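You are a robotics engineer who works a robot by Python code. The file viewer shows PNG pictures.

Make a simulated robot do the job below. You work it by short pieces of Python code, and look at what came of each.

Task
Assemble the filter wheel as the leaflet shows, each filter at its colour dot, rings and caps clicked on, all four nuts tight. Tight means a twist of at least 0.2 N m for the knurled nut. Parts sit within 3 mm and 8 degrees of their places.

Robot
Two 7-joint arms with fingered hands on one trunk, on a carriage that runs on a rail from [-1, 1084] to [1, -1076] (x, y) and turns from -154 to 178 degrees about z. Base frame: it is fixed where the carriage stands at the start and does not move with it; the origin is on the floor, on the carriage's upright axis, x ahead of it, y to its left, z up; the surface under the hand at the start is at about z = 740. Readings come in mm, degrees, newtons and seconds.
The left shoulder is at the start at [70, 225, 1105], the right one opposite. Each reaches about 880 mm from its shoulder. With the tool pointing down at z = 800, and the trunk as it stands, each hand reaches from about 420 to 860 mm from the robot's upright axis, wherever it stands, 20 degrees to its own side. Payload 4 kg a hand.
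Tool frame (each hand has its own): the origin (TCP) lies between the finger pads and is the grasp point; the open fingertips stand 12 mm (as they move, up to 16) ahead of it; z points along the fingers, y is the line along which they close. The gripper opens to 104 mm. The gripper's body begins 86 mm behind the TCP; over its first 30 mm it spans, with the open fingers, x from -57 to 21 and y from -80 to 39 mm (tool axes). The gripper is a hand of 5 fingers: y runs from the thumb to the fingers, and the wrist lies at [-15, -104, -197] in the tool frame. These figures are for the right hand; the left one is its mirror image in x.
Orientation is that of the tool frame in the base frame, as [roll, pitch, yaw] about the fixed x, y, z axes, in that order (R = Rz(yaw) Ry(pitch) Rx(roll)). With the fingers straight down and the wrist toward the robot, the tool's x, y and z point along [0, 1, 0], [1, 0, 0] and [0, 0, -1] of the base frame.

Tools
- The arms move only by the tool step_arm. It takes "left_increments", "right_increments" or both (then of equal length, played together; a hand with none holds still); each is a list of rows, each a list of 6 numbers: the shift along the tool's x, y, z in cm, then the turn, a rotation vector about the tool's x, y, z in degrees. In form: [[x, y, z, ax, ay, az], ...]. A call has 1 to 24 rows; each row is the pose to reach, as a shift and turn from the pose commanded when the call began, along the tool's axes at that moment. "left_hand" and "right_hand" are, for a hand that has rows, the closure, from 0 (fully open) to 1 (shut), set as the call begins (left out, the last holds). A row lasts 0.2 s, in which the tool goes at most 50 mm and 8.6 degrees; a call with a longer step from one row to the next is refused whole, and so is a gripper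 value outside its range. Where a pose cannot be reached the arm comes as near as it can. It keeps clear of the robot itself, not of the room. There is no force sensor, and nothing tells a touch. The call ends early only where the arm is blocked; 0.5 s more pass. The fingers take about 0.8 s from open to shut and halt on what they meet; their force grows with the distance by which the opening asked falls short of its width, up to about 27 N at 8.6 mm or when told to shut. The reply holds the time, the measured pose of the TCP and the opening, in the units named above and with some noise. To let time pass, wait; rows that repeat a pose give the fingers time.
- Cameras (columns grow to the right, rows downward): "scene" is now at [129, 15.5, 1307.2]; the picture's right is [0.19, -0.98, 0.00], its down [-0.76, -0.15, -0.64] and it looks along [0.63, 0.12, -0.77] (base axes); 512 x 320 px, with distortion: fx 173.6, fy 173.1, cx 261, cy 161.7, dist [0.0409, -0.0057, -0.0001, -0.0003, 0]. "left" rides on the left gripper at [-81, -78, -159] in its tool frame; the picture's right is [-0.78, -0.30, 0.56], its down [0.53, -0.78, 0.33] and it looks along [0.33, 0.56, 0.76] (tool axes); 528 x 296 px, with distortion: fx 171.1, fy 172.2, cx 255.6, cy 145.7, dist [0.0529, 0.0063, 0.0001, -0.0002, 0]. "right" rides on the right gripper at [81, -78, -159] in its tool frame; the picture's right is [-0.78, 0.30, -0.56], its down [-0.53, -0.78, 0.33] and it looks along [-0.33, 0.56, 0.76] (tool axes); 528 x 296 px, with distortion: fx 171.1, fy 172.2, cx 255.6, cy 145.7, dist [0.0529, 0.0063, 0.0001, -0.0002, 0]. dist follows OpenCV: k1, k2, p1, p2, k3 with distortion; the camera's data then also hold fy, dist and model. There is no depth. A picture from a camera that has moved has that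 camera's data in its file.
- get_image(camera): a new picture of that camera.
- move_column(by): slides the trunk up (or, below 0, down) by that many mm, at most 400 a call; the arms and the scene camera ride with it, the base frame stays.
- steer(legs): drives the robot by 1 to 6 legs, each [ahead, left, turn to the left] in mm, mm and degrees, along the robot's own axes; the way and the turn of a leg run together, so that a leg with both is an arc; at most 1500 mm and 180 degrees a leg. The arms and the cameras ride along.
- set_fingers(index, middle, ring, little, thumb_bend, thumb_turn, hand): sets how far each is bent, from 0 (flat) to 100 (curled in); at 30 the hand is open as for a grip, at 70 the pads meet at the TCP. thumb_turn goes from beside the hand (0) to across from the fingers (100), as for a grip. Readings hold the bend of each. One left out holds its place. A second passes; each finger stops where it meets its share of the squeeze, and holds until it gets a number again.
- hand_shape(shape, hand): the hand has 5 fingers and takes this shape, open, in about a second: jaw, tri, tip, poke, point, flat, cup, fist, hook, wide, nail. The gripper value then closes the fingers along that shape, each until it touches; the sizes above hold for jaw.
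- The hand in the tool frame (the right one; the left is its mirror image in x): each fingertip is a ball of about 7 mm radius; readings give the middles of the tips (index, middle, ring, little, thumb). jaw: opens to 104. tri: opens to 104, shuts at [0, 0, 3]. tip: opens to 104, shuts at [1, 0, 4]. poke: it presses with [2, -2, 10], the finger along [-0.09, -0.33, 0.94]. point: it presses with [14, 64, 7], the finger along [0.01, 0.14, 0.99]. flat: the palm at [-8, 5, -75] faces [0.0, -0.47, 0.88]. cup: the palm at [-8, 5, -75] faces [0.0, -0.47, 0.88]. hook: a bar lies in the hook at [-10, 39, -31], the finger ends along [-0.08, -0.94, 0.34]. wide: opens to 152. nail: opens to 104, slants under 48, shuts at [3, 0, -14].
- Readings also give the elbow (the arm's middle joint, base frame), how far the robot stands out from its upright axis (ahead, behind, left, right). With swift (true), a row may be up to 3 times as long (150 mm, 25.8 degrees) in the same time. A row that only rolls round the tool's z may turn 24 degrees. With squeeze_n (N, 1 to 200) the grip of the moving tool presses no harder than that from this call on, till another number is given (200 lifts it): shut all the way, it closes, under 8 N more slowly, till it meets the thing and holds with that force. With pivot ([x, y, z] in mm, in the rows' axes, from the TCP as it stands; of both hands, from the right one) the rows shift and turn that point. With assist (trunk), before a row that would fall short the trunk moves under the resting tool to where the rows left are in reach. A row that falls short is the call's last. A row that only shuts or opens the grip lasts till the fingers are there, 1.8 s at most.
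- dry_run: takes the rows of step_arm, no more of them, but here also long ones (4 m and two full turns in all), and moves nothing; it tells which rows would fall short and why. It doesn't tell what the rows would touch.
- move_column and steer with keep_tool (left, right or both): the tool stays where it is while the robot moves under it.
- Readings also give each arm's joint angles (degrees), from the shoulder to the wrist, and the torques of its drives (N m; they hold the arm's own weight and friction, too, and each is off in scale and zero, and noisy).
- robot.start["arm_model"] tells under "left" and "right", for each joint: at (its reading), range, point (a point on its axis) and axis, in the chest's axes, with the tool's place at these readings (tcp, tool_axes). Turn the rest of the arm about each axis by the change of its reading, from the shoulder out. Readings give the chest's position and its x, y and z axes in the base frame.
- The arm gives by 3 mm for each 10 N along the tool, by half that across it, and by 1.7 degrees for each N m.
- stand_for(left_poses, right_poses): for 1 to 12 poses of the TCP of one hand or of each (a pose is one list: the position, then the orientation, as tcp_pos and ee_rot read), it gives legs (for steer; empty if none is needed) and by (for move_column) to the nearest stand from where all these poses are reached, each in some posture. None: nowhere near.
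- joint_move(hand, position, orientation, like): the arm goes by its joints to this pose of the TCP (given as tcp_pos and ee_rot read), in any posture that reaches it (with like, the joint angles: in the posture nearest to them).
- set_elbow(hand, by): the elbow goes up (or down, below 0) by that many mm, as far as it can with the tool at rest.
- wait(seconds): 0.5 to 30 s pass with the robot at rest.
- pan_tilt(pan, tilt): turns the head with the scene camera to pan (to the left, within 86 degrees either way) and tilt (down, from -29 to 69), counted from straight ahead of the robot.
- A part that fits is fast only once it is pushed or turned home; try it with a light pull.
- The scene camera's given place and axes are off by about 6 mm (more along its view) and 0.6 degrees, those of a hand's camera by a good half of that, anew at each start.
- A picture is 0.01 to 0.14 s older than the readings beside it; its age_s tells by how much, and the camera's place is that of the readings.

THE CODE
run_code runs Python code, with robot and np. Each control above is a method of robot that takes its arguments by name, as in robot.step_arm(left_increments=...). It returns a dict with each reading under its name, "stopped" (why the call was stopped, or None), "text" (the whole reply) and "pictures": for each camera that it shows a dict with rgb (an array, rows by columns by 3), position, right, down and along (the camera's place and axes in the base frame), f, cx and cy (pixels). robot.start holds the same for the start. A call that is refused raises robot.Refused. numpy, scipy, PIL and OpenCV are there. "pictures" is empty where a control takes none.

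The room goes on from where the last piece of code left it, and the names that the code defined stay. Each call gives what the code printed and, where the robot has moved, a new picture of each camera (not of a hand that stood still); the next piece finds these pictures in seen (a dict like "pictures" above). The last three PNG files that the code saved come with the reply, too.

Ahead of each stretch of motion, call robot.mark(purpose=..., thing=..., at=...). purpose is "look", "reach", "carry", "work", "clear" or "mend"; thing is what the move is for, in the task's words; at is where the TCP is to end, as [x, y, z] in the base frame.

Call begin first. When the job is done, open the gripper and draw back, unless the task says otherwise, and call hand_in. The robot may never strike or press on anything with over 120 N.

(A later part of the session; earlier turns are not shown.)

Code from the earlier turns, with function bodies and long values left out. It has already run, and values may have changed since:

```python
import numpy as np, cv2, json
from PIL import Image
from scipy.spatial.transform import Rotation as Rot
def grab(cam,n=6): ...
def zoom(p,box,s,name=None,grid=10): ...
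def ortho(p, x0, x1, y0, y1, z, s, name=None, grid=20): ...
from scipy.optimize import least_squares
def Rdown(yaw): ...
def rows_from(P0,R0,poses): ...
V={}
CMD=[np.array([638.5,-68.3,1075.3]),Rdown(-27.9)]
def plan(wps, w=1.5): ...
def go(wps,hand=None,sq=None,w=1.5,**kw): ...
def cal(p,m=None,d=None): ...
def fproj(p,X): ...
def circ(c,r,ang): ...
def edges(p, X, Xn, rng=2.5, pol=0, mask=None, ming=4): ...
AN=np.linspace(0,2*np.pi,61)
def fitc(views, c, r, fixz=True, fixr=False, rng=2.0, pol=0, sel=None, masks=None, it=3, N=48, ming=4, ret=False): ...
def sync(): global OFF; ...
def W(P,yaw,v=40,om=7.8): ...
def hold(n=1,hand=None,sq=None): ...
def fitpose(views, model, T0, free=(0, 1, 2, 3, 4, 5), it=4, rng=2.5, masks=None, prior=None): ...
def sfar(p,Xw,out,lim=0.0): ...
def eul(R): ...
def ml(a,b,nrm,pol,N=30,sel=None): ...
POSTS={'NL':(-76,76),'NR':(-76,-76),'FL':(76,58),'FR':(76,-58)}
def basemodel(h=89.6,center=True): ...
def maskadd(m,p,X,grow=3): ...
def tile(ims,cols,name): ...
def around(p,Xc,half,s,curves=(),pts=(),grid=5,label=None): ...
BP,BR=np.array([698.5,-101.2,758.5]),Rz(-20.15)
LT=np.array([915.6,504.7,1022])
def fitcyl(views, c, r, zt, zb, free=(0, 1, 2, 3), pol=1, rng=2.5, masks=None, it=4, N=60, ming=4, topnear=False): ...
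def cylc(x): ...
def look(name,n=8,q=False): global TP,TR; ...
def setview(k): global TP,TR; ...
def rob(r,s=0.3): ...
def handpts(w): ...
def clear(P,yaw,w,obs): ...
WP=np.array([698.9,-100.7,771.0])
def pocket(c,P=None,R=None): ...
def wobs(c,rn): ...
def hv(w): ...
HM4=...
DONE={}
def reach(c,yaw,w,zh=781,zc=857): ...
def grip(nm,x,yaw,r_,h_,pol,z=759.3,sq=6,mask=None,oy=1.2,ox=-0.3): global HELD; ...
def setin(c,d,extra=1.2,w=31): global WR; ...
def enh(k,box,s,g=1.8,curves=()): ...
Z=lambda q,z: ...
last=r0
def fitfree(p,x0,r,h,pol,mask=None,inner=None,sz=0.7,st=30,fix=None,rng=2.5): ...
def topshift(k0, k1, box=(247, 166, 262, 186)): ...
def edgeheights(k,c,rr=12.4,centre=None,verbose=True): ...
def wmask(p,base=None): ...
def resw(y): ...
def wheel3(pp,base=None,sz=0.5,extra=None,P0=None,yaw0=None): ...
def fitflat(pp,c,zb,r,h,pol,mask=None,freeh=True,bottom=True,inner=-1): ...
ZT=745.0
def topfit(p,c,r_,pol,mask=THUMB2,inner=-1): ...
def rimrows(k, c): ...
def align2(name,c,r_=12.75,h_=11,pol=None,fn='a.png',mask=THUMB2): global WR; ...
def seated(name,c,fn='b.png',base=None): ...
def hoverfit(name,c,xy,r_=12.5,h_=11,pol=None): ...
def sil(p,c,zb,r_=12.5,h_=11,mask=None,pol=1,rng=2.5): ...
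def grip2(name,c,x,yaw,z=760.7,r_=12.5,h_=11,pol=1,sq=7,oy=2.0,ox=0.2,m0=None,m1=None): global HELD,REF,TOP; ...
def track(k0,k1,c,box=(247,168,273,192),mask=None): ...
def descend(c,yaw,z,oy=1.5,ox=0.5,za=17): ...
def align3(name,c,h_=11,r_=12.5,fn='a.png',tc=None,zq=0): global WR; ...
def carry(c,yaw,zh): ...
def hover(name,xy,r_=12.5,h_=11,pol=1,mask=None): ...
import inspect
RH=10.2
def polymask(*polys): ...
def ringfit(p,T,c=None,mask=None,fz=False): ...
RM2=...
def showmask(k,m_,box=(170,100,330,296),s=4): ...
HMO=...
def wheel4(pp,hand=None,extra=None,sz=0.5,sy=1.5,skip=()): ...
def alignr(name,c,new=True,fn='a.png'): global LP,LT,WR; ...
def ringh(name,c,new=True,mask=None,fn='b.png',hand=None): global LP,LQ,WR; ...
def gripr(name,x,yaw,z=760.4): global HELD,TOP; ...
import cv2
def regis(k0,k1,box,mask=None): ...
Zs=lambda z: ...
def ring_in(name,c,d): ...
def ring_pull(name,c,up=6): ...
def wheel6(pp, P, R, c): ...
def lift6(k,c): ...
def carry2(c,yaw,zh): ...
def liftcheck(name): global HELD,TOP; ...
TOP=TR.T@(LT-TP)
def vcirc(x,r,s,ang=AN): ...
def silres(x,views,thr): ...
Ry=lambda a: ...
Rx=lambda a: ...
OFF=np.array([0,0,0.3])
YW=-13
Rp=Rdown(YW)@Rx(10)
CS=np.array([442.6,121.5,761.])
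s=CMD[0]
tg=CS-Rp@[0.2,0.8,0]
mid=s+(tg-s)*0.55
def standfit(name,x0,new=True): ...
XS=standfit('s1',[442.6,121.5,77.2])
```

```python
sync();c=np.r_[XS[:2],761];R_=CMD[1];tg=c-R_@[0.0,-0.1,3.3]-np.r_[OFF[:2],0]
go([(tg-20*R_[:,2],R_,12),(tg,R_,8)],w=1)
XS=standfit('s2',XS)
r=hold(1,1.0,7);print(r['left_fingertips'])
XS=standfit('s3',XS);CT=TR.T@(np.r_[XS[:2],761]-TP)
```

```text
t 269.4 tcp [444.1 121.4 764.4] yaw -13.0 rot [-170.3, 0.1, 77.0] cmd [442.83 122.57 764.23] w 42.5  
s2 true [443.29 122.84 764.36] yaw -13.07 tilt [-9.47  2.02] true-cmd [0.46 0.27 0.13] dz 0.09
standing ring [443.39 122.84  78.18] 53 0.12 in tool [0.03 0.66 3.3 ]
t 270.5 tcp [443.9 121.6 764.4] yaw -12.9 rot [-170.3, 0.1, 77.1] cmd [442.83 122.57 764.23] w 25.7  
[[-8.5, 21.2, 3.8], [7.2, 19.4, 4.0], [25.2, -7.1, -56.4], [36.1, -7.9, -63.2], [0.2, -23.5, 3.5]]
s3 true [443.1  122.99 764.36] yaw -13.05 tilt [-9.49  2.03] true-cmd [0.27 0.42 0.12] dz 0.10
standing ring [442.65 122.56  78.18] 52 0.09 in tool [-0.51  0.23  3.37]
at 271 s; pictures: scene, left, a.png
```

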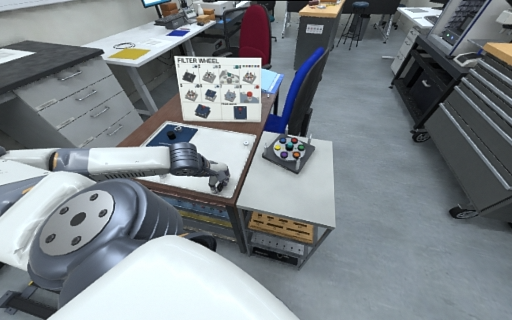

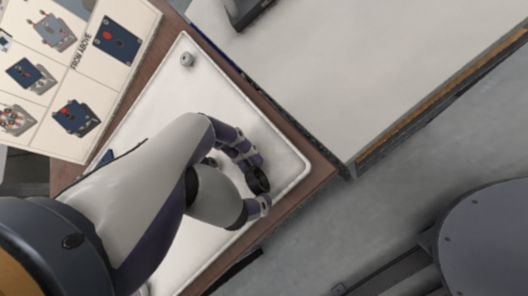

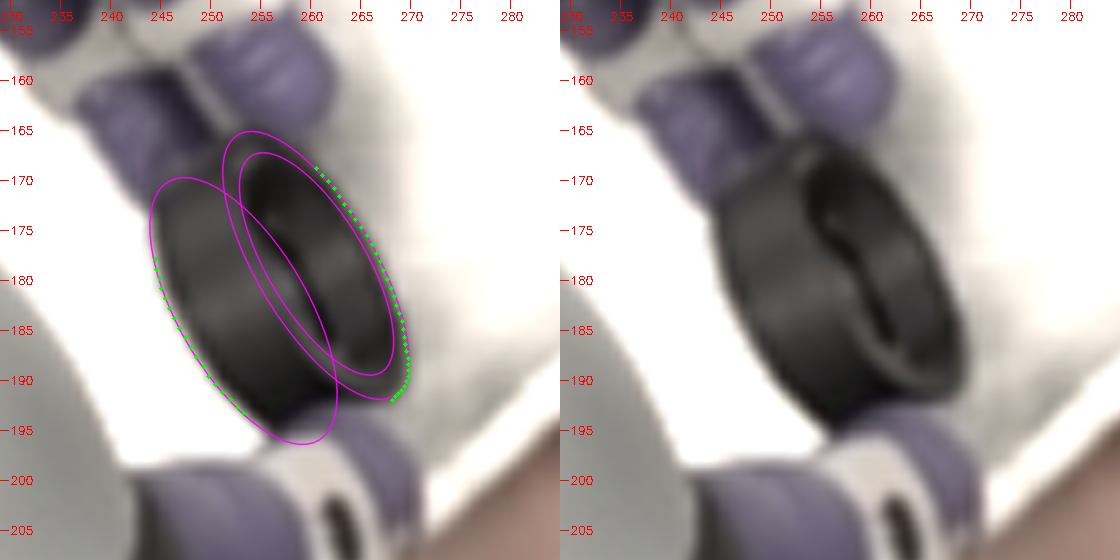

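```python
Rl=Rdown(-13)@Ry(42);hc=16*np.cos(np.radians(42))+5.1*np.sin(np.radians(42));cL=np.array([575,145,745+hc+0.6]);tg=cL-Rl@CT
robot.mark(purpose='mend',thing='dropped ring: lay it flat, lip up',at=list(tg))
s=CMD[0]
go([(s+[2,0,10],CMD[1],10),(s+[20,3,26],Rdown(-13)@Rx(9)@Ry(4),22),(tg+[-10,0,22],Rl,30),(tg+[0,0,8],Rl,12),(tg,Rl,5)])
p=look('s4',10);print(TP+TR@CT)
tile([enh('s3',(230,152,286,208),10,1.8),enh('s4',(230,152,286,208),10,1.8)],2,'a.png')
```

```text
t 273.4 tcp [574.3 141.9 764. ] yaw -13.1 rot [179.9, -41.9, 77.0] cmd [574.35 143.22 763.75] w 22.5  
s4 true [574.12 142.71 763.78] yaw -13.11 tilt [ 8.67 37.25] true-cmd [-0.24 -0.52  0.03] dz 0.52
[574.76 144.48 760.93]
at 273 s; pictures: scene, left, a.png
```

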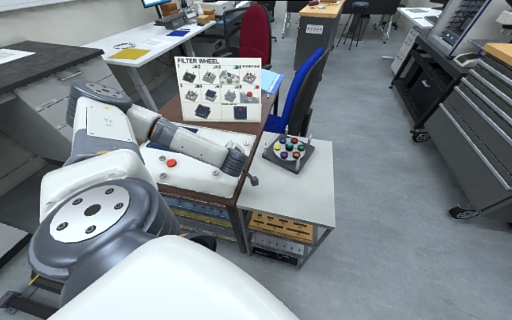

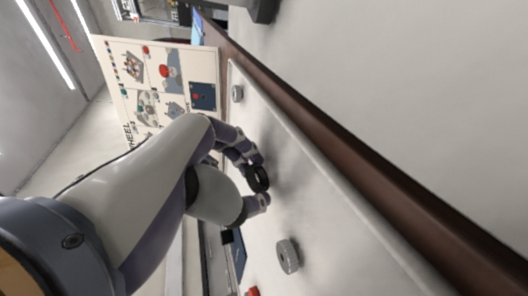

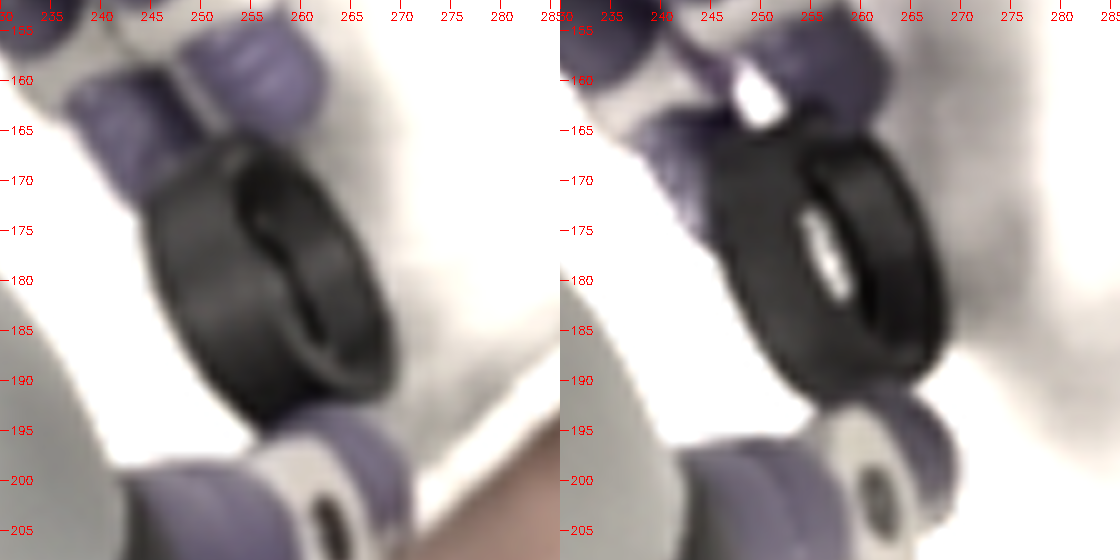

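```python
p=setview('s4')
def gcirc(y,r,s,ang=AN):
    a=TR@Rot.from_euler('zy',y[3:5],degrees=True).as_matrix()@[1,0,0];t=np.cross(a,TR[:,2]);t/=np.linalg.norm(t);w_=np.cross(a,t)
    return TP+TR@y[:3]+s*a+r*np.cos(ang)[:,None]*t+r*np.sin(ang)[:,None]*w_
silp=np.array([(245.0,170),(245.6,176),(247.5,181),(250.3,186.5),(254,191),(262,167),(264.7,171.5),(267,177),(268.6,183),(268.3,187),(247.5,165.5),(253,163)])
inner=np.array([(254.3,167.5),(256.5,166),(260.5,168),(264,174),(266.5,182),(266,187),(263,187.5),(258.5,182),(255,174)])
def rs(y):
    h=cv2.convexHull(fproj(p,np.r_[gcirc(y,16,5.05),gcirc(y,16,-5.05)]).astype(np.float32));h2=fproj(p,gcirc(y,13.3,-5.05)).astype(np.float32)
    return np.r_[[cv2.pointPolygonTest(h,tuple(map(float,u)),True) for u in silp],[0.6*cv2.pointPolygonTest(h2,tuple(map(float,u)),True) for u in inner],(y[0]+0.5)/2]
y=least_squares(rs,[-0.5,2,3,1,1],diff_step=1e-2,loss='cauchy',f_scale=0.5).x;a=TR@Rot.from_euler('zy',y[3:5],degrees=True).as_matrix()@[1,0,0]
print(y,'lip axis',a,'lean',np.degrees(np.arcsin(a[2])),'lowest z',gcirc(y,16,-5.05)[:,2].min(),'centre',TP+TR@y[:3],last['left_fingertips'])
tile([enh('s4',(230,152,286,208),10,2.4,[gcirc(y,16,5.05),gcirc(y,16,-5.05),gcirc(y,13.3,-5.05),gcirc(y,10.5,5.05)]),enh('s4',(230,152,286,208),10,2.4)],2,'a.png')
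```

```text
[-0.49  4.59  5.67  4.53  3.6 ] lip axis [0.24 0.66 0.71] lean 45.29153246682321 lowest z 744.3822857111061 centre [579.37 144.99 759.22] [[-8.5, 21.2, 3.8], [8.4, 13.1, 4.5], [24.5, -5.0, -61.2], [35.7, -7.1, -66.9], [0.2, -20.6, 3.3]]
at 273 s; pictures: a.png
```

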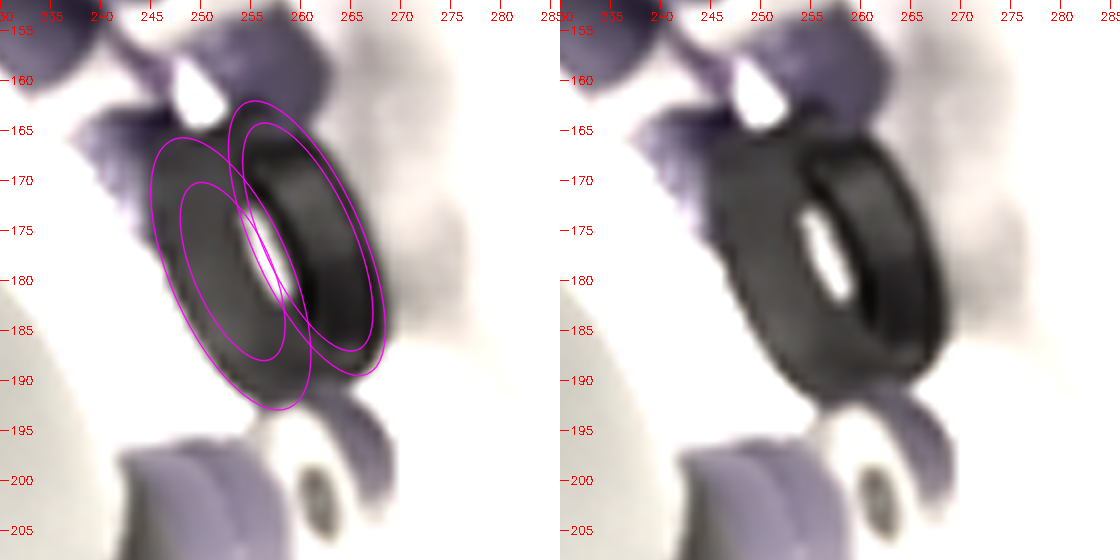

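```python
hold(1,hv(46),200)
OFF=np.array([0,0,0.3]);s=CMD[0]
go([(s+[0,-3,10],Rdown(-11)@Ry(38),10),W([576,136,781],5,20)],w=1,hand=hv(40))
p=look('s5');q=dict(p);q['rgb']=np.clip(p['rgb']*1.5,0,255).astype(np.uint8);Image.fromarray(zoom(q,(230,145,310,225),7)).save('a.png')
```

```text
t 274.7 tcp [574.4 142.3 763.6] yaw -13.2 rot [-180.0, -41.7, 76.8] cmd [574.35 143.22 763.75] w 46.1  
t 276.7 tcp [576.1 135.2 781.1] yaw 5.0 rot [180.0, 0.0, 95.0] cmd [576.  136.  780.7] w 40.0  
s5 true [577.84 136.28 780.91] yaw 4.84 tilt [0.09 0.1 ] true-cmd [1.84 0.28 0.21] dz 0.44
at 277 s; pictures: scene, left, a.png
```

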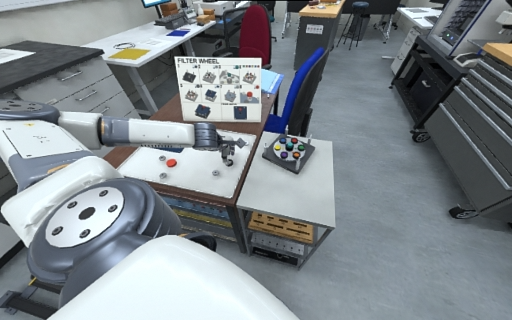

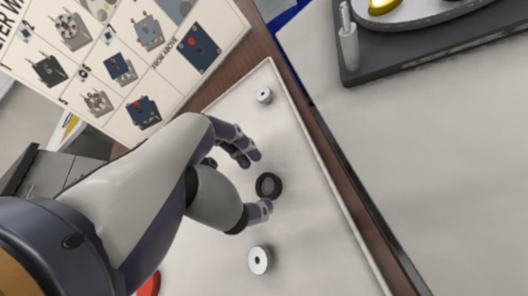

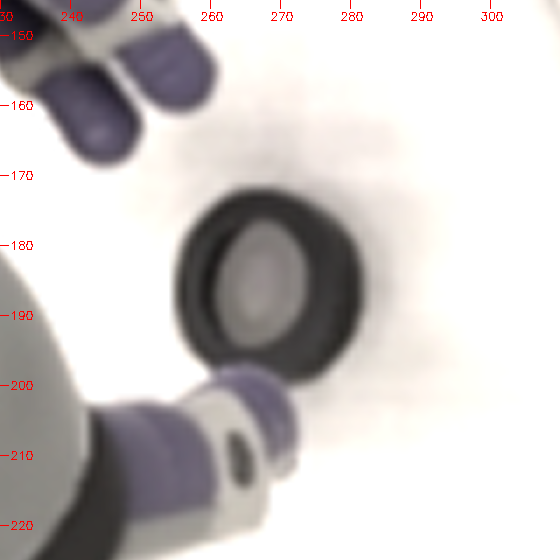

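```python
p=setview('s5');sync();x,i,e=sil(p,(577.5,138),ZT,16,RH,HM4,1,rng=4);print(x,i)
robot.mark(purpose='reach',thing='last ring',at=[x[0],x[1],758.3])
gripr('r7',x,5,z=758.4)
if TOP[2]<3.7:
    q=pocket('yellow');OFF=np.array([0.3,-1.0,0])
    robot.mark(purpose='carry',thing='ring for the yellow filter',at=[q[0],q[1],784])
    carry(q,19,793.5)
    d=alignr('r7c','yellow')
```

```text
[577.36 138.39  16.06 755.2  745.  ] (70, 0.04)
t 277.8 tcp [575.3 135.4 758.1] yaw 4.9 rot [180.0, 0.0, 94.9] cmd [574.65 137.73 757.9 ] w 40.0  
before [575.66 138.37  16.06 755.2  745.  ] (69, 0.06) [1.73 0.3  2.48]
t 279.0 tcp [575.2 135.5 758.3] yaw 4.9 rot [180.0, 0.0, 94.9] cmd [574.65 137.73 757.9 ] w 28.3  
[[-8.5, 18.6, 4.7], [8.0, 21.3, 4.1], [24.9, -7.3, -55.4], [35.5, -8.4, -62.4], [0.4, -24.7, 3.3]]
r7b true [575.39 136.64 757.91] yaw 4.91 tilt [0.18 0.06] true-cmd [ 0.74 -1.09  0.01] dz 0.90
z 757.6817533473215 757.9145053836091 fit [574.44 138.47  16.12 755.2  745.  ] (41, 0.05) top in tool [ 1.9  -0.8   2.71]
TOP [ 1.87 -0.81  2.71] ([24, 32, 60], 0.05, [0.1, -0.02])
t 282.0 tcp [689.1 -50.9 793.9] yaw 18.9 rot [-179.9, 0.1, 108.9] cmd [688.94 -50.19 793.5 ] w 27.1  
r7c true [687.87 -49.67 793.47] yaw 18.92 tilt [-0.16 -0.07] true-cmd [-1.07  0.52 -0.03] dz 1.01
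in-hand shift [ 0.37  1.32 -0.  ] ([17, 28, 51], 0.13, [0.35, -0.12]) wheel [698.62 -98.06 771.07] 162.48 ({'p': 64, 'd': 107, 'o': 74}, 0.201) 
 pocket-bottom [-0.29  0.28 -9.48] in tool [ 0.36 -0.15  9.48]
at 282 s; pictures: scene, left, c.png, a.png
```

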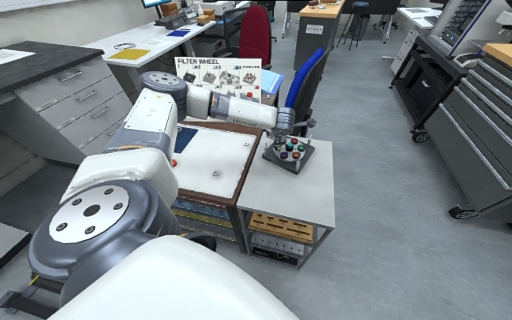

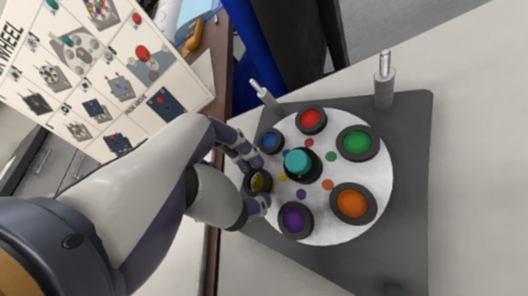

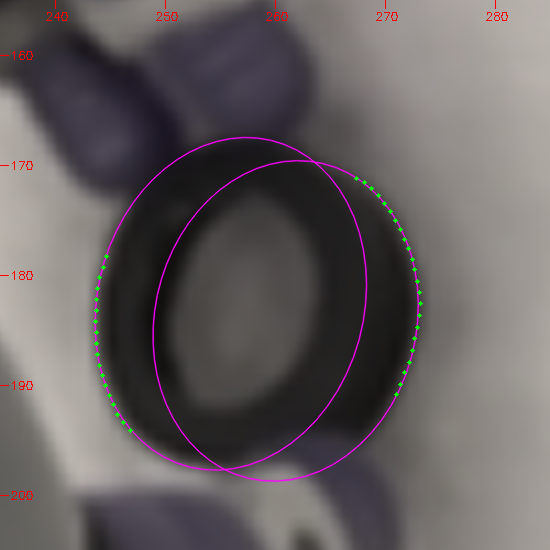

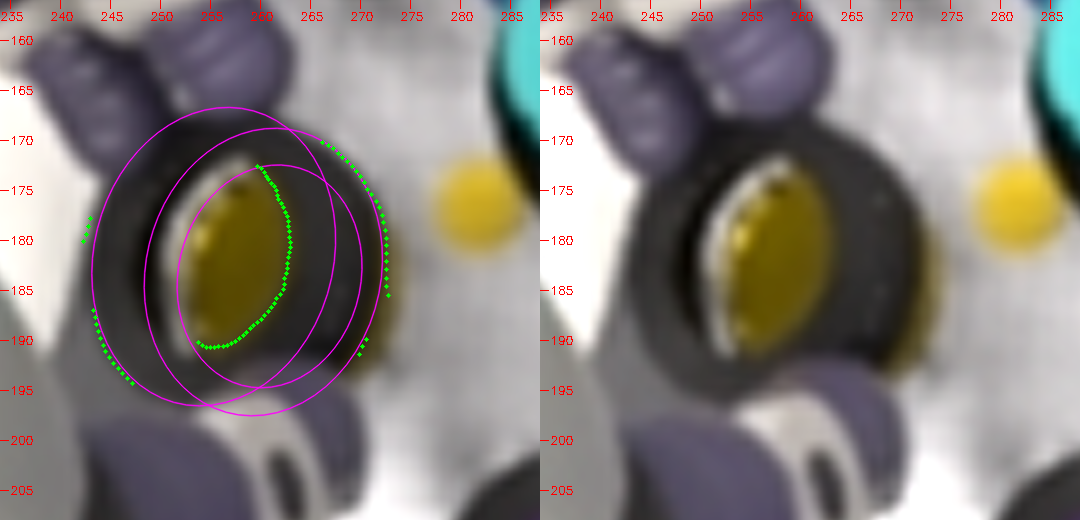

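```python
TOP=TR.T@(LT-TP)
if ring_in('r7','yellow',d):
    ring_pull('r7','yellow');lift6('r7p','yellow');lift6('r7u','yellow')
```

```text
t 283.1 tcp [687.8 -50.7 789.1] yaw 18.9 rot [-179.9, 0.1, 108.9] cmd [688.77 -50.02 788.4 ] w 27.1  
r7m true [688.19 -50.49 788.87] yaw 18.89 tilt [-0.07 -0.06] true-cmd [-0.58 -0.47  0.47] dz 0.54
in-hand shift [ 0.08 -0.14  0.  ] ([25, 32, 60], 0.09, [0.23, -0.15]) wheel [698.89 -99.38 771.56] 162.47 ({'p': 68, 'd': 85, 'o': 78}, 0.205) 
 pocket-bottom [-0.16 -0.24 -4.4 ] in tool [-0.17 -0.22  4.4 ]
moved in hand [ 0.08 -0.14  0.  ]
t 284.4 tcp [689.2 -51.8 784.4] yaw 18.9 rot [179.9, 0.3, 108.9] cmd [688.69 -50.14 778.5 ] w 24.6  
r7p true [689.65 -51.83 783.58] yaw 18.86 tilt [ 0.12 -0.25] true-cmd [ 0.96 -1.69  5.08] dz 1.92
yellow ring lift -0.12 sideways 0.26 ([25, 32, 60], 0.05, [0.15, -0.06]) wheel [ 699.93 -100.14  771.69] 161.97 ({'p': 59, 'd': 86, 'o': 76}, 0.294)
[ 2.85  0.36 11.88]
t 285.5 tcp [687.9 -51.2 789.3] yaw 18.9 rot [-179.8, 0.0, 108.9] cmd [688.69 -50.14 789.58] w 24.9  
r7u true [689.29 -51.12 789.04] yaw 18.85 tilt [-0.2   0.01] true-cmd [ 0.6  -0.99 -0.53] dz 0.60
yellow ring lift 2.49 sideways 0.17 ([25, 32, 60], 0.1, [0.6, 0.22]) wheel [700.2  -99.37 771.88] 162.36 ({'p': 69, 'd': 99, 'o': 74}, 0.39)
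hand rose 5.467917560088949 [ 2.66  0.69 17.16]
r7p [ 699.65 -100.07  771.99] tilt [-0.73  1.2 ] pocket dz -1.22 res 0.103 ring lift over tilted wheel 1.68
r7u [700.05 -99.5  773.38] tilt [ 0.11 -1.52] pocket dz 1.37 res 0.113 ring lift over tilted wheel 1.50
at 286 s; pictures: scene, left, a.png, b.png, c.png
```

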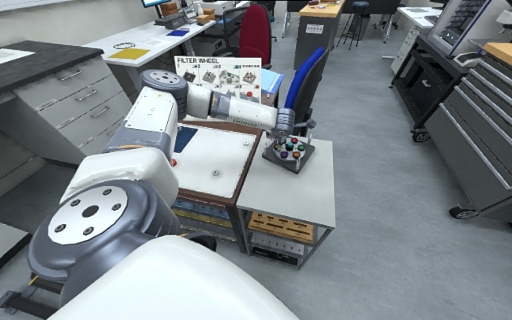

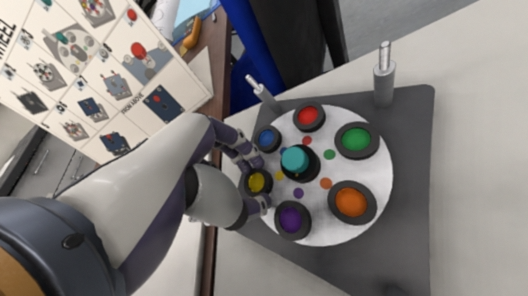

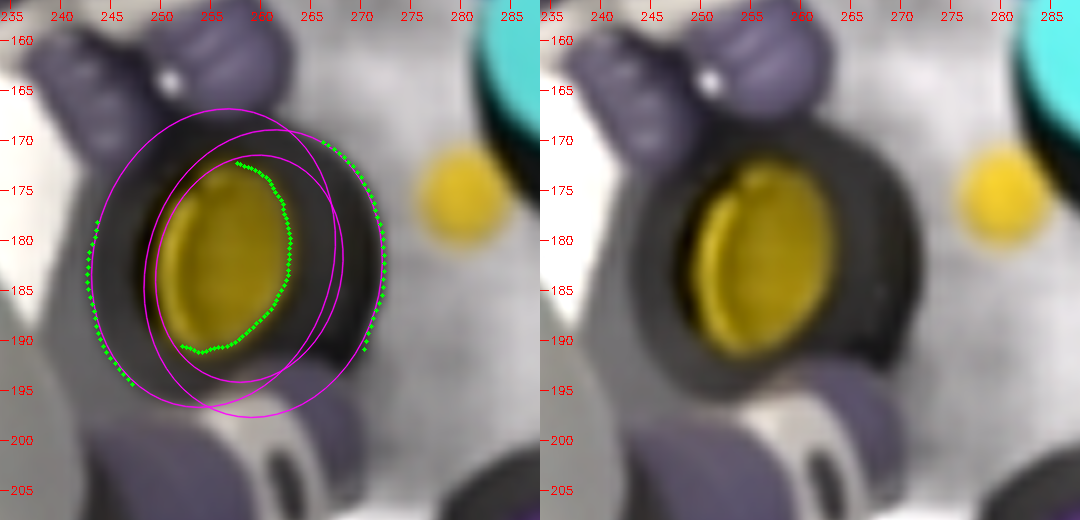

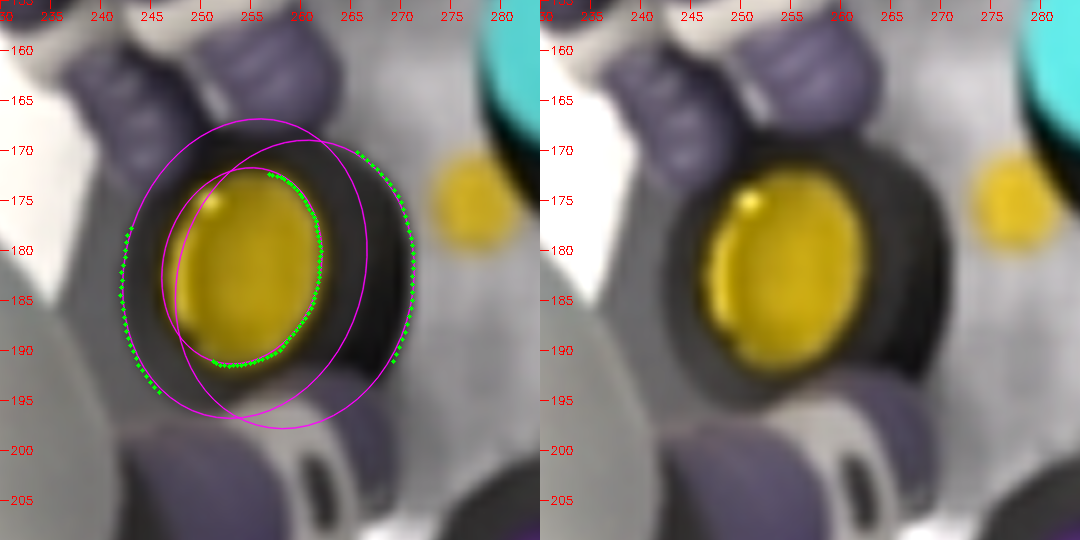

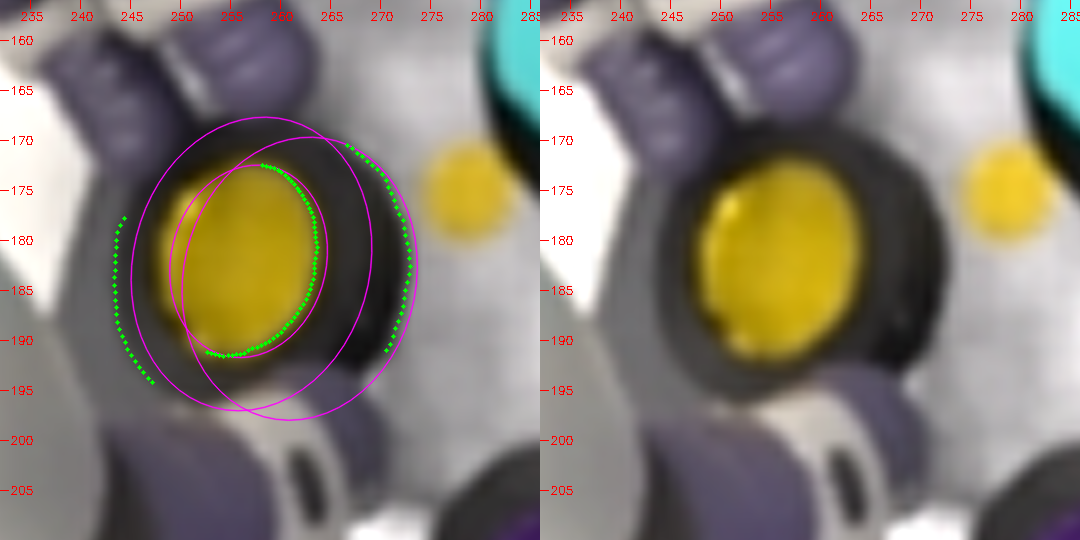

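```python
DONE['yellow']=(16,10.5)
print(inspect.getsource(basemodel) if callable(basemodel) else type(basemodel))
for k,c in [('r2g','blue'),('r2h','blue'),('r2i','blue'),('r7m','yellow'),('r7u','yellow')]:
    p=setview(k);P,R,i,e=wheel4(p,skip=[c]);P,R,er=wheel6(p,P,R,c)
    bm=basemodel() if callable(basemodel) else basemodel
    mk=maskadd(wmask(p,HMO),p,np.r_[circ(WP,72,AN),circ(WP-[0,0,10],72,AN)],2)
    Pb,Rb,ib,eb=fitpose([p],bm,(BP,BR),free=(0,1,2,5),masks=[mk])
    # wheel height assuming that it stands on the base's axis
    v=P-p['position'];o=p['position'];t=((Pb[:2]+(WP-BP)[:2]-o[:2])@v[:2])/(v[:2]@v[:2])
    print(k,'wheel',P,'base',Pb,'%.2f'%eul(Rb)[2],ib,'dz %.2f'%(P[2]-Pb[2]),'dz on axis %.2f'%((o+t*v)[2]-Pb[2]))
p=setview('r7u')
```

```text
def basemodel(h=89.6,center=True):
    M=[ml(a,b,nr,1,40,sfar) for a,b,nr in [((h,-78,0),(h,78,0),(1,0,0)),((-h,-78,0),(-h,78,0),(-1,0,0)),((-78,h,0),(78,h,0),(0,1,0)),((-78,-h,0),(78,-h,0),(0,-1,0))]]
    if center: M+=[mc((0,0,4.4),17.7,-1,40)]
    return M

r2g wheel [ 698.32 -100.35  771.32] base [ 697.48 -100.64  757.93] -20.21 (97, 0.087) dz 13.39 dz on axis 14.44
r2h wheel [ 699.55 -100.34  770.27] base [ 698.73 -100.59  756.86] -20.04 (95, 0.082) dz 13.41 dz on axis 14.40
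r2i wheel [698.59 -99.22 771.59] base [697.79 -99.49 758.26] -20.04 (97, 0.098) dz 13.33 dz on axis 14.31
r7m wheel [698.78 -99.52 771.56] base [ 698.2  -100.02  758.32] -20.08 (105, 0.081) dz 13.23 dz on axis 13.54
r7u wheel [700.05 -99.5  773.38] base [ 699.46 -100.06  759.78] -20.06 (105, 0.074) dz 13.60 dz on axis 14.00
at 286 s; pictures: none, as the robot has not moved
```

```python
print([k for k in V['r2i']['read'].keys()])
tk=[k for k in V['r2i']['read'].keys() if 'torq' in k and 'left' in k][0]
for a,b,nm in [('r2g','r2h','blue press'),('r2g','r2i','blue pull'),('r6m','r6p','red press'),('r6m','r6u','red pull'),('r7m','r7p','yellow press'),('r7m','r7u','yellow pull'),('r5m','r5u','orange pull'),('r3m','r3u','purple pull'),('r1e','r1l','green slid off'),('r1e','r1g','green free up'),('r1e','r1j','green free up'),('r2f','r2g','blue free down')]:
    print('%15s'%nm,np.round(np.array(V[b]['read'][tk])-np.array(V[a]['read'][tk]),2))
for k in ['r2eb','r2f','r2g','r2h','r2i','r6m','r6p','r6u','r7m','r7p','r7u']:print(k,np.round(np.array(V[k]['read']['left_fingertips'])[[0,1,4]],1).tolist())
```

```text
['stopped', 'text', 'time_s', 'left_tcp_pos', 'left_ee_rot', 'left_gripper_width', 'left_shape', 'left_bend', 'left_fingertips', 'left_joint angles', 'left_joint torques', 'left_elbow', 'right_tcp_pos', 'right_ee_rot', 'right_gripper_width', 'right_shape', 'right_bend', 'right_fingertips', 'right_joint angles', 'right_joint torques', 'right_elbow', "left joints allow a turn about the tool's z of", 'trunk travel left (down, up)', 'robot x, y, heading', 'stands out', 'chest position', 'chest axes', 'head pan, tilt']
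     blue press [-3.14  0.22 -2.47 -0.05  0.08 -0.44 -0.11]
      blue pull [ 2.08  0.65  1.27 -0.58  0.07  0.22 -0.02]
      red press [-4.78 -0.15 -3.27 -0.22 -0.21 -0.45 -0.11]
       red pull [ 1.88  0.25  1.79 -0.15  0.    0.54  0.08]
   yellow press [-3.31  0.   -3.18 -0.36  0.71  0.04 -0.11]
    yellow pull [ 1.91  0.03  1.18 -0.07 -0.3  -0.23 -0.1 ]
    orange pull [ 1.34  0.92  0.5  -0.56  0.    0.34 -0.03]
    purple pull [ 1.16  0.06  0.48 -0.16  0.05 -0.41 -0.04]
 green slid off [-0.83  0.28 -0.91  0.3   0.43 -0.04 -0.05]
  green free up [ 0.13 -0.64 -0.35 -0.16  0.15  0.09 -0.02]
  green free up [-0.37 -0.32  0.27  0.21  0.13  0.11 -0.02]
 blue free down [-0.07  0.28  0.28  0.55  0.04 -0.08  0.03]
r2eb [[-9.7, 20.8, 3.9], [9.4, 20.0, 3.6], [0.1, -20.8, 2.8]]
r2f [[-9.1, 19.7, 3.7], [9.4, 20.0, 3.6], [1.0, -21.3, 3.7]]
r2g [[-9.1, 19.7, 3.7], [9.4, 20.0, 3.6], [1.0, -21.3, 3.7]]
r2h [[-7.8, 18.8, 4.9], [9.1, 19.4, 3.1], [0.3, -21.5, 3.5]]
r2i [[-9.4, 20.4, 2.3], [9.0, 20.1, 5.2], [-0.1, -22.3, 2.7]]
r6m [[-9.0, 18.2, 4.5], [8.6, 20.0, 3.0], [0.4, -21.7, 3.9]]
r6p [[-9.2, 17.9, 4.0], [8.6, 20.0, 3.0], [0.4, -21.0, 3.1]]
r6u [[-9.1, 19.5, 4.2], [8.6, 20.0, 3.0], [-0.4, -22.8, 2.9]]
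r7m [[-8.2, 18.4, 3.7], [8.1, 19.0, 2.7], [0.0, -23.8, 2.9]]
r7p [[-9.3, 16.4, 4.2], [8.7, 18.5, 2.7], [0.8, -21.9, 2.4]]
r7u [[-9.3, 17.6, 3.4], [8.7, 18.8, 2.8], [0.3, -23.2, 3.1]]
at 286 s; pictures: none, as the robot has not moved
```

```python
S=grab('scene',12)
ims=[]
for k in ['r3','r3b','r4']:
    p=cal(V[k]);q=dict(p);q['rgb']=np.clip(p['rgb']*1.7,0,255).astype(np.uint8);ims.append(ortho(q,560,780,350,570,749,2.6,None,20))
for k in ['r3','r3b','r4']:
    p=cal(V[k]);q=dict(p);q['rgb']=np.clip(p['rgb']*1.7,0,255).astype(np.uint8);ims.append(zoom(q,(175,15,295,135),4.76,None,10))
tile(ims,3,'a.png')
print([k for k in V.keys()][:80])
```

```text
['L0', 'L1', 'A', 'B', 'C', 'D', 'E', 'F', 'G', 'H', 'I', 'J', 'K', 'K2', 'K3', 'K4', 'K5', 'M', 'M2', 'M3', 'M4', 'M5', 'M6', 'M7', 'M8', 'M9', 'M10', 'M11', 'G1', 'G2', 'G3', 'G4', 'G5', 'G6', 'G7', 'O1', 'Og', 'O4', 'O5', 'orange6', 'orange7', 'orange7b', 'O8', 'O9', 'O10', 'O11', 'O12', 'O13', 'O14', 'O15', 'O16', 'O17', 'O18', 'O19', 'O20', 'O21', 'O22', 'O23', 'O24', 'O25', 'O26', 'O27', 'O28', 'O29', 'O30', 'O31', 'P1', 'Pa', 'Pb', 'P2', 'P3', 'P4a', 'P4b', 'P5', 'P6', 'P7', 'P8', 'P9', 'P10', 'Y1']
at 286 s; pictures: a.png
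```

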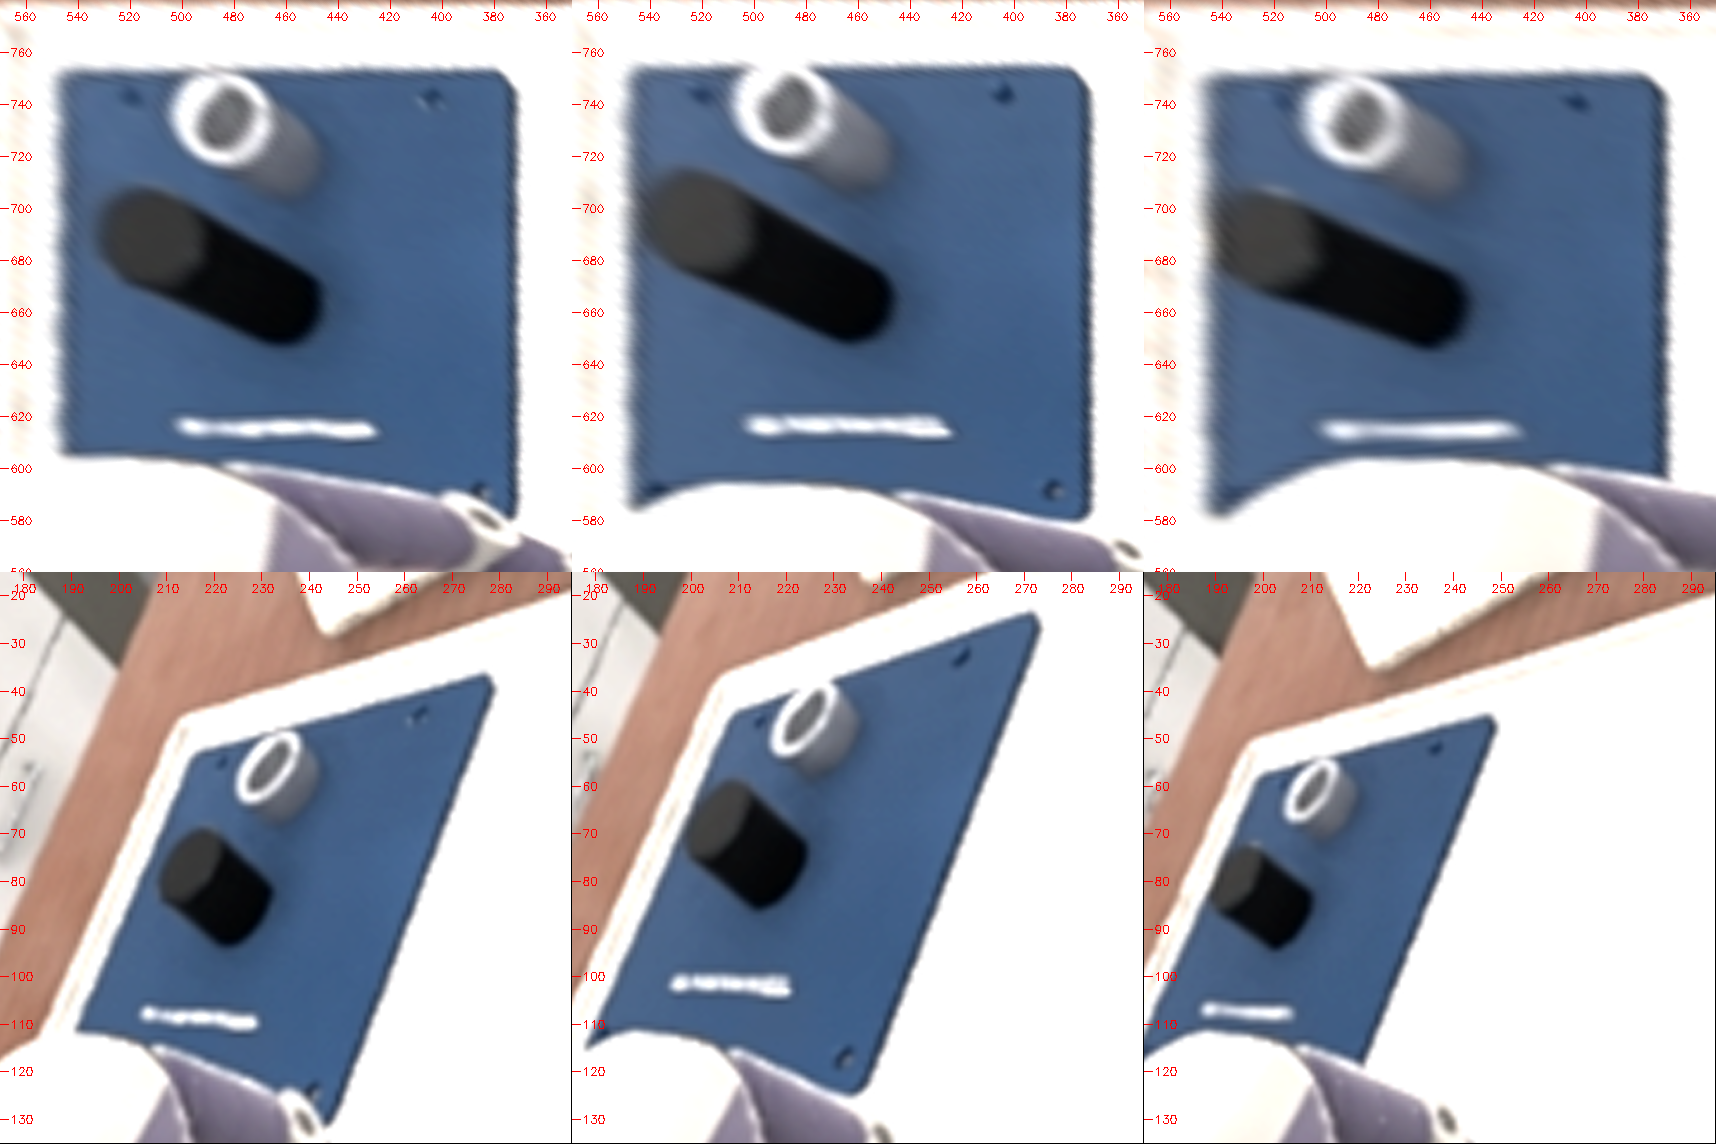

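```python
vs=[cal(V[k]) for k in ['r3','r3b','r4','r4b']]
xk,i,e=fitcyl(vs,(665,460),16,778,749,free=(0,1,2,3),pol=1,masks=[HM4]*4,rng=3,N=60,ming=3);print('knob',xk,i)
xp,i=fitc(vs,(718,460,764),16,fixz=False,fixr=False,pol=-1,rng=3);print('port top',xp,i)
for yp,yq in ((50,30),(60,40),(-45,-65),(-50,-70)):
    ps=plan([(CMD[0]+[0,0,70],CMD[1],100,20),W([666,460,850],yp,100,20),W([666,460,765],yp,100,20),W([666,440,860],yp,100,20),W([698.5,-101,880],yq,100,20),W([698.5,-101,825],yq,100,20)],w=0.01)
    print(yp,yq,len(ps),robot.dry_run(left_increments=rows_from(CMD[0],CMD[1],ps))['text'][:200].split('\n')[0])
```

```text
knob [662.69 460.72  14.62 780.28 749.  ] (211, 0.3)
port top [714.55 455.58 766.44  15.89] (181, 0.22)
50 30 14 every row is in reach
60 40 14 every row is in reach
-45 -65 14 left hand would fall short: row 7 (row 7: joint 5 at its end (1 is at the shoulder); short by 12.0 mm and 0.0 degrees; another posture of the arm reaches the last pose; with assist the robot looks for
-50 -70 14 left hand would fall short: row 6, 7 (row 6: joint 5 at its end (1 is at the shoulder); short by 6.0 mm and 1.0 degrees; another posture of the arm reaches the last pose; with assist the robot looks f
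at 286 s; pictures: scene
```

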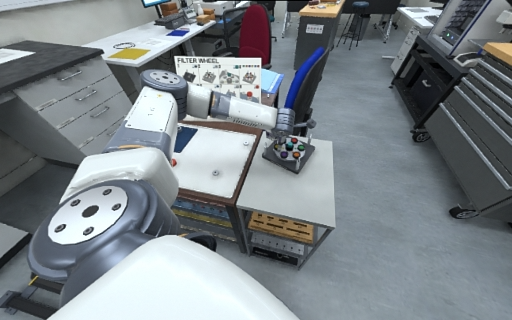

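```python
print(clear(TP,19,39,wobs('yellow',16.2)))
OFF=np.array([0,0,0.3])
robot.mark(purpose='reach',thing='blue cover, by its knob',at=[664,460,770])
reach((664,460),55,39,zh=808)
p=look('c1',12);sync()
ims=[ortho(p,560,780,350,570,749,3.5,None,20),zoom(p,(200,60,420,280),3.5,None,20)];tile(ims,2,'a.png')
```

```text
(np.float64(2.1076262118761218), 'blue')
t 289.6 tcp [662.5 458.7 806.9] yaw 55.0 rot [-179.8, 0.0, 145.0] cmd [663.25 458.94 807.7 ] w 38.9  
c1 true [664.42 460.64 807.08] yaw 54.84 tilt [-0.17 -0.13] true-cmd [ 1.16  1.71 -0.62] dz -0.42
at 290 s; pictures: scene, left, a.png
```

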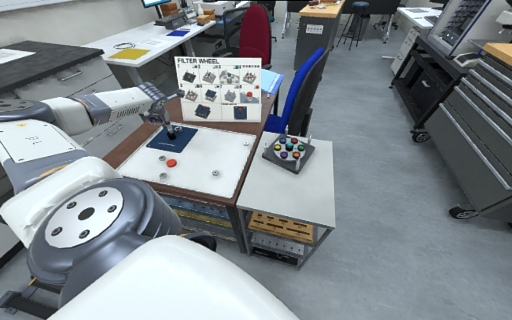

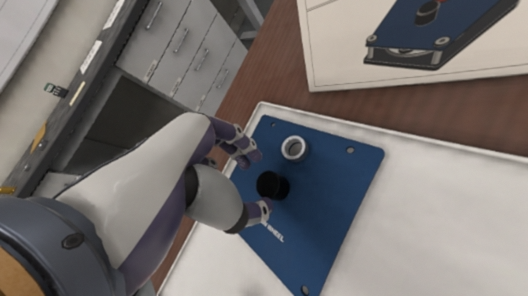

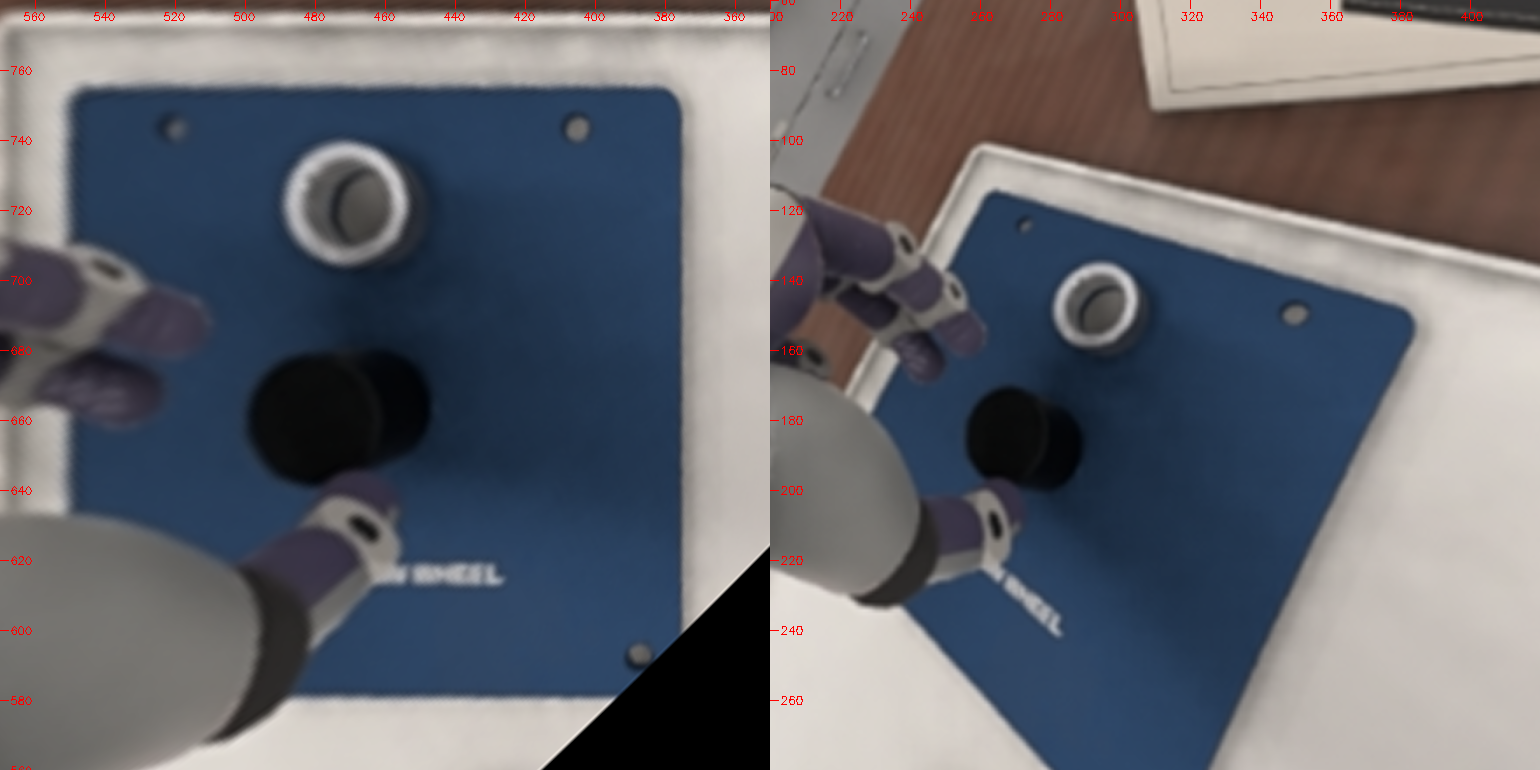

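```python
p=setview('c1')
HMC=polymask([(0,0),(150,90),(215,108),(245,122),(262,145),(264,163),(250,171),(238,171),(225,160),(215,165),(232,178),(245,198),(262,194),(275,198),(274,216),(252,226),(240,236),(222,236),(186,218),(150,296),(0,296)])
snear=lambda p,X,o:sfar(p,X,-o)
CH=dict(h=86.5,t=4.0,hr=3.9)
def covermodel(h=None,t=None,holes=True):
    h=CH['h'] if h is None else h;t=CH['t'] if t is None else t;M=[]
    for a,b,nr in [((h,-76),(h,76),(1,0,0)),((-h,-76),(-h,76),(-1,0,0)),((-76,h),(76,h),(0,1,0)),((-76,-h),(76,-h),(0,-1,0))]:
        M+=[ml(a+(0,),b+(0,),nr,1,50,sfar),ml(a+(-t,),b+(-t,),nr,1,50,snear)]
    return M
for h in (86,86.5,87):
    CP,CR,i,e=fitpose([p],covermodel(h),(np.array([668,462.5,749.]),np.eye(3)),free=(0,1,2,5),masks=[HMC]);print(h,CP,eul(CR),i)
CP,CR,i,e=fitpose([p],covermodel(86.5),(np.array([668,462.5,749.]),np.eye(3)),free=(0,1,5),masks=[HMC]);print(CP,eul(CR),i)
xk,i,ek=fitcyl([p],(664,462),16,780,749,free=(0,1,2,3),pol=1,masks=[HMC],rng=3,N=90,ming=3);print('knob',xk,i,CR.T@(np.r_[xk[:2],749]-CP))
xp,i=fitc([p],(719,462,765),16,fixz=True,fixr=False,pol=-1,rng=3);print('port top',xp,i,CR.T@(xp[:3]-CP))
q=dict(p);q['rgb']=np.clip(p['rgb']*2.2,0,255).astype(np.uint8)
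hs=[CP+CR@np.r_[ab,0] for ab in POSTS.values()]
tile([around(q,c_,12,16,[circ(c_,3.9,AN),circ(c_-[0,0,4],3.9,AN)]) for c_ in hs[1:]]+[around(q,np.r_[xk[:2],765],24,8,cylc(xk),ek),around(q,xp[:3],24,8,[circ(xp,xp[3],AN),circ(xp-[0,0,16,0],xp[3],AN)])],3,'a.png')
```

```text
86 [668.41 461.34 752.34] [0. 0. 0.] (136, 0.072)
86.5 [668.29 461.96 751.14] [0.   0.   0.01] (136, 0.074)
87 [668.17 462.58 749.94] [0. 0. 0.] (138, 0.071)
[668.92 462.17 749.  ] [ 0.    0.   -0.01] (114, 0.082)
knob [663.98 463.25  16.42 777.53 749.  ] (78, 0.05) [-4.95  1.08  0.  ]
port top [719.48 462.37 765.    16.  ] (48, 0.05) [50.56  0.21 16.  ]
at 290 s; pictures: a.png
```

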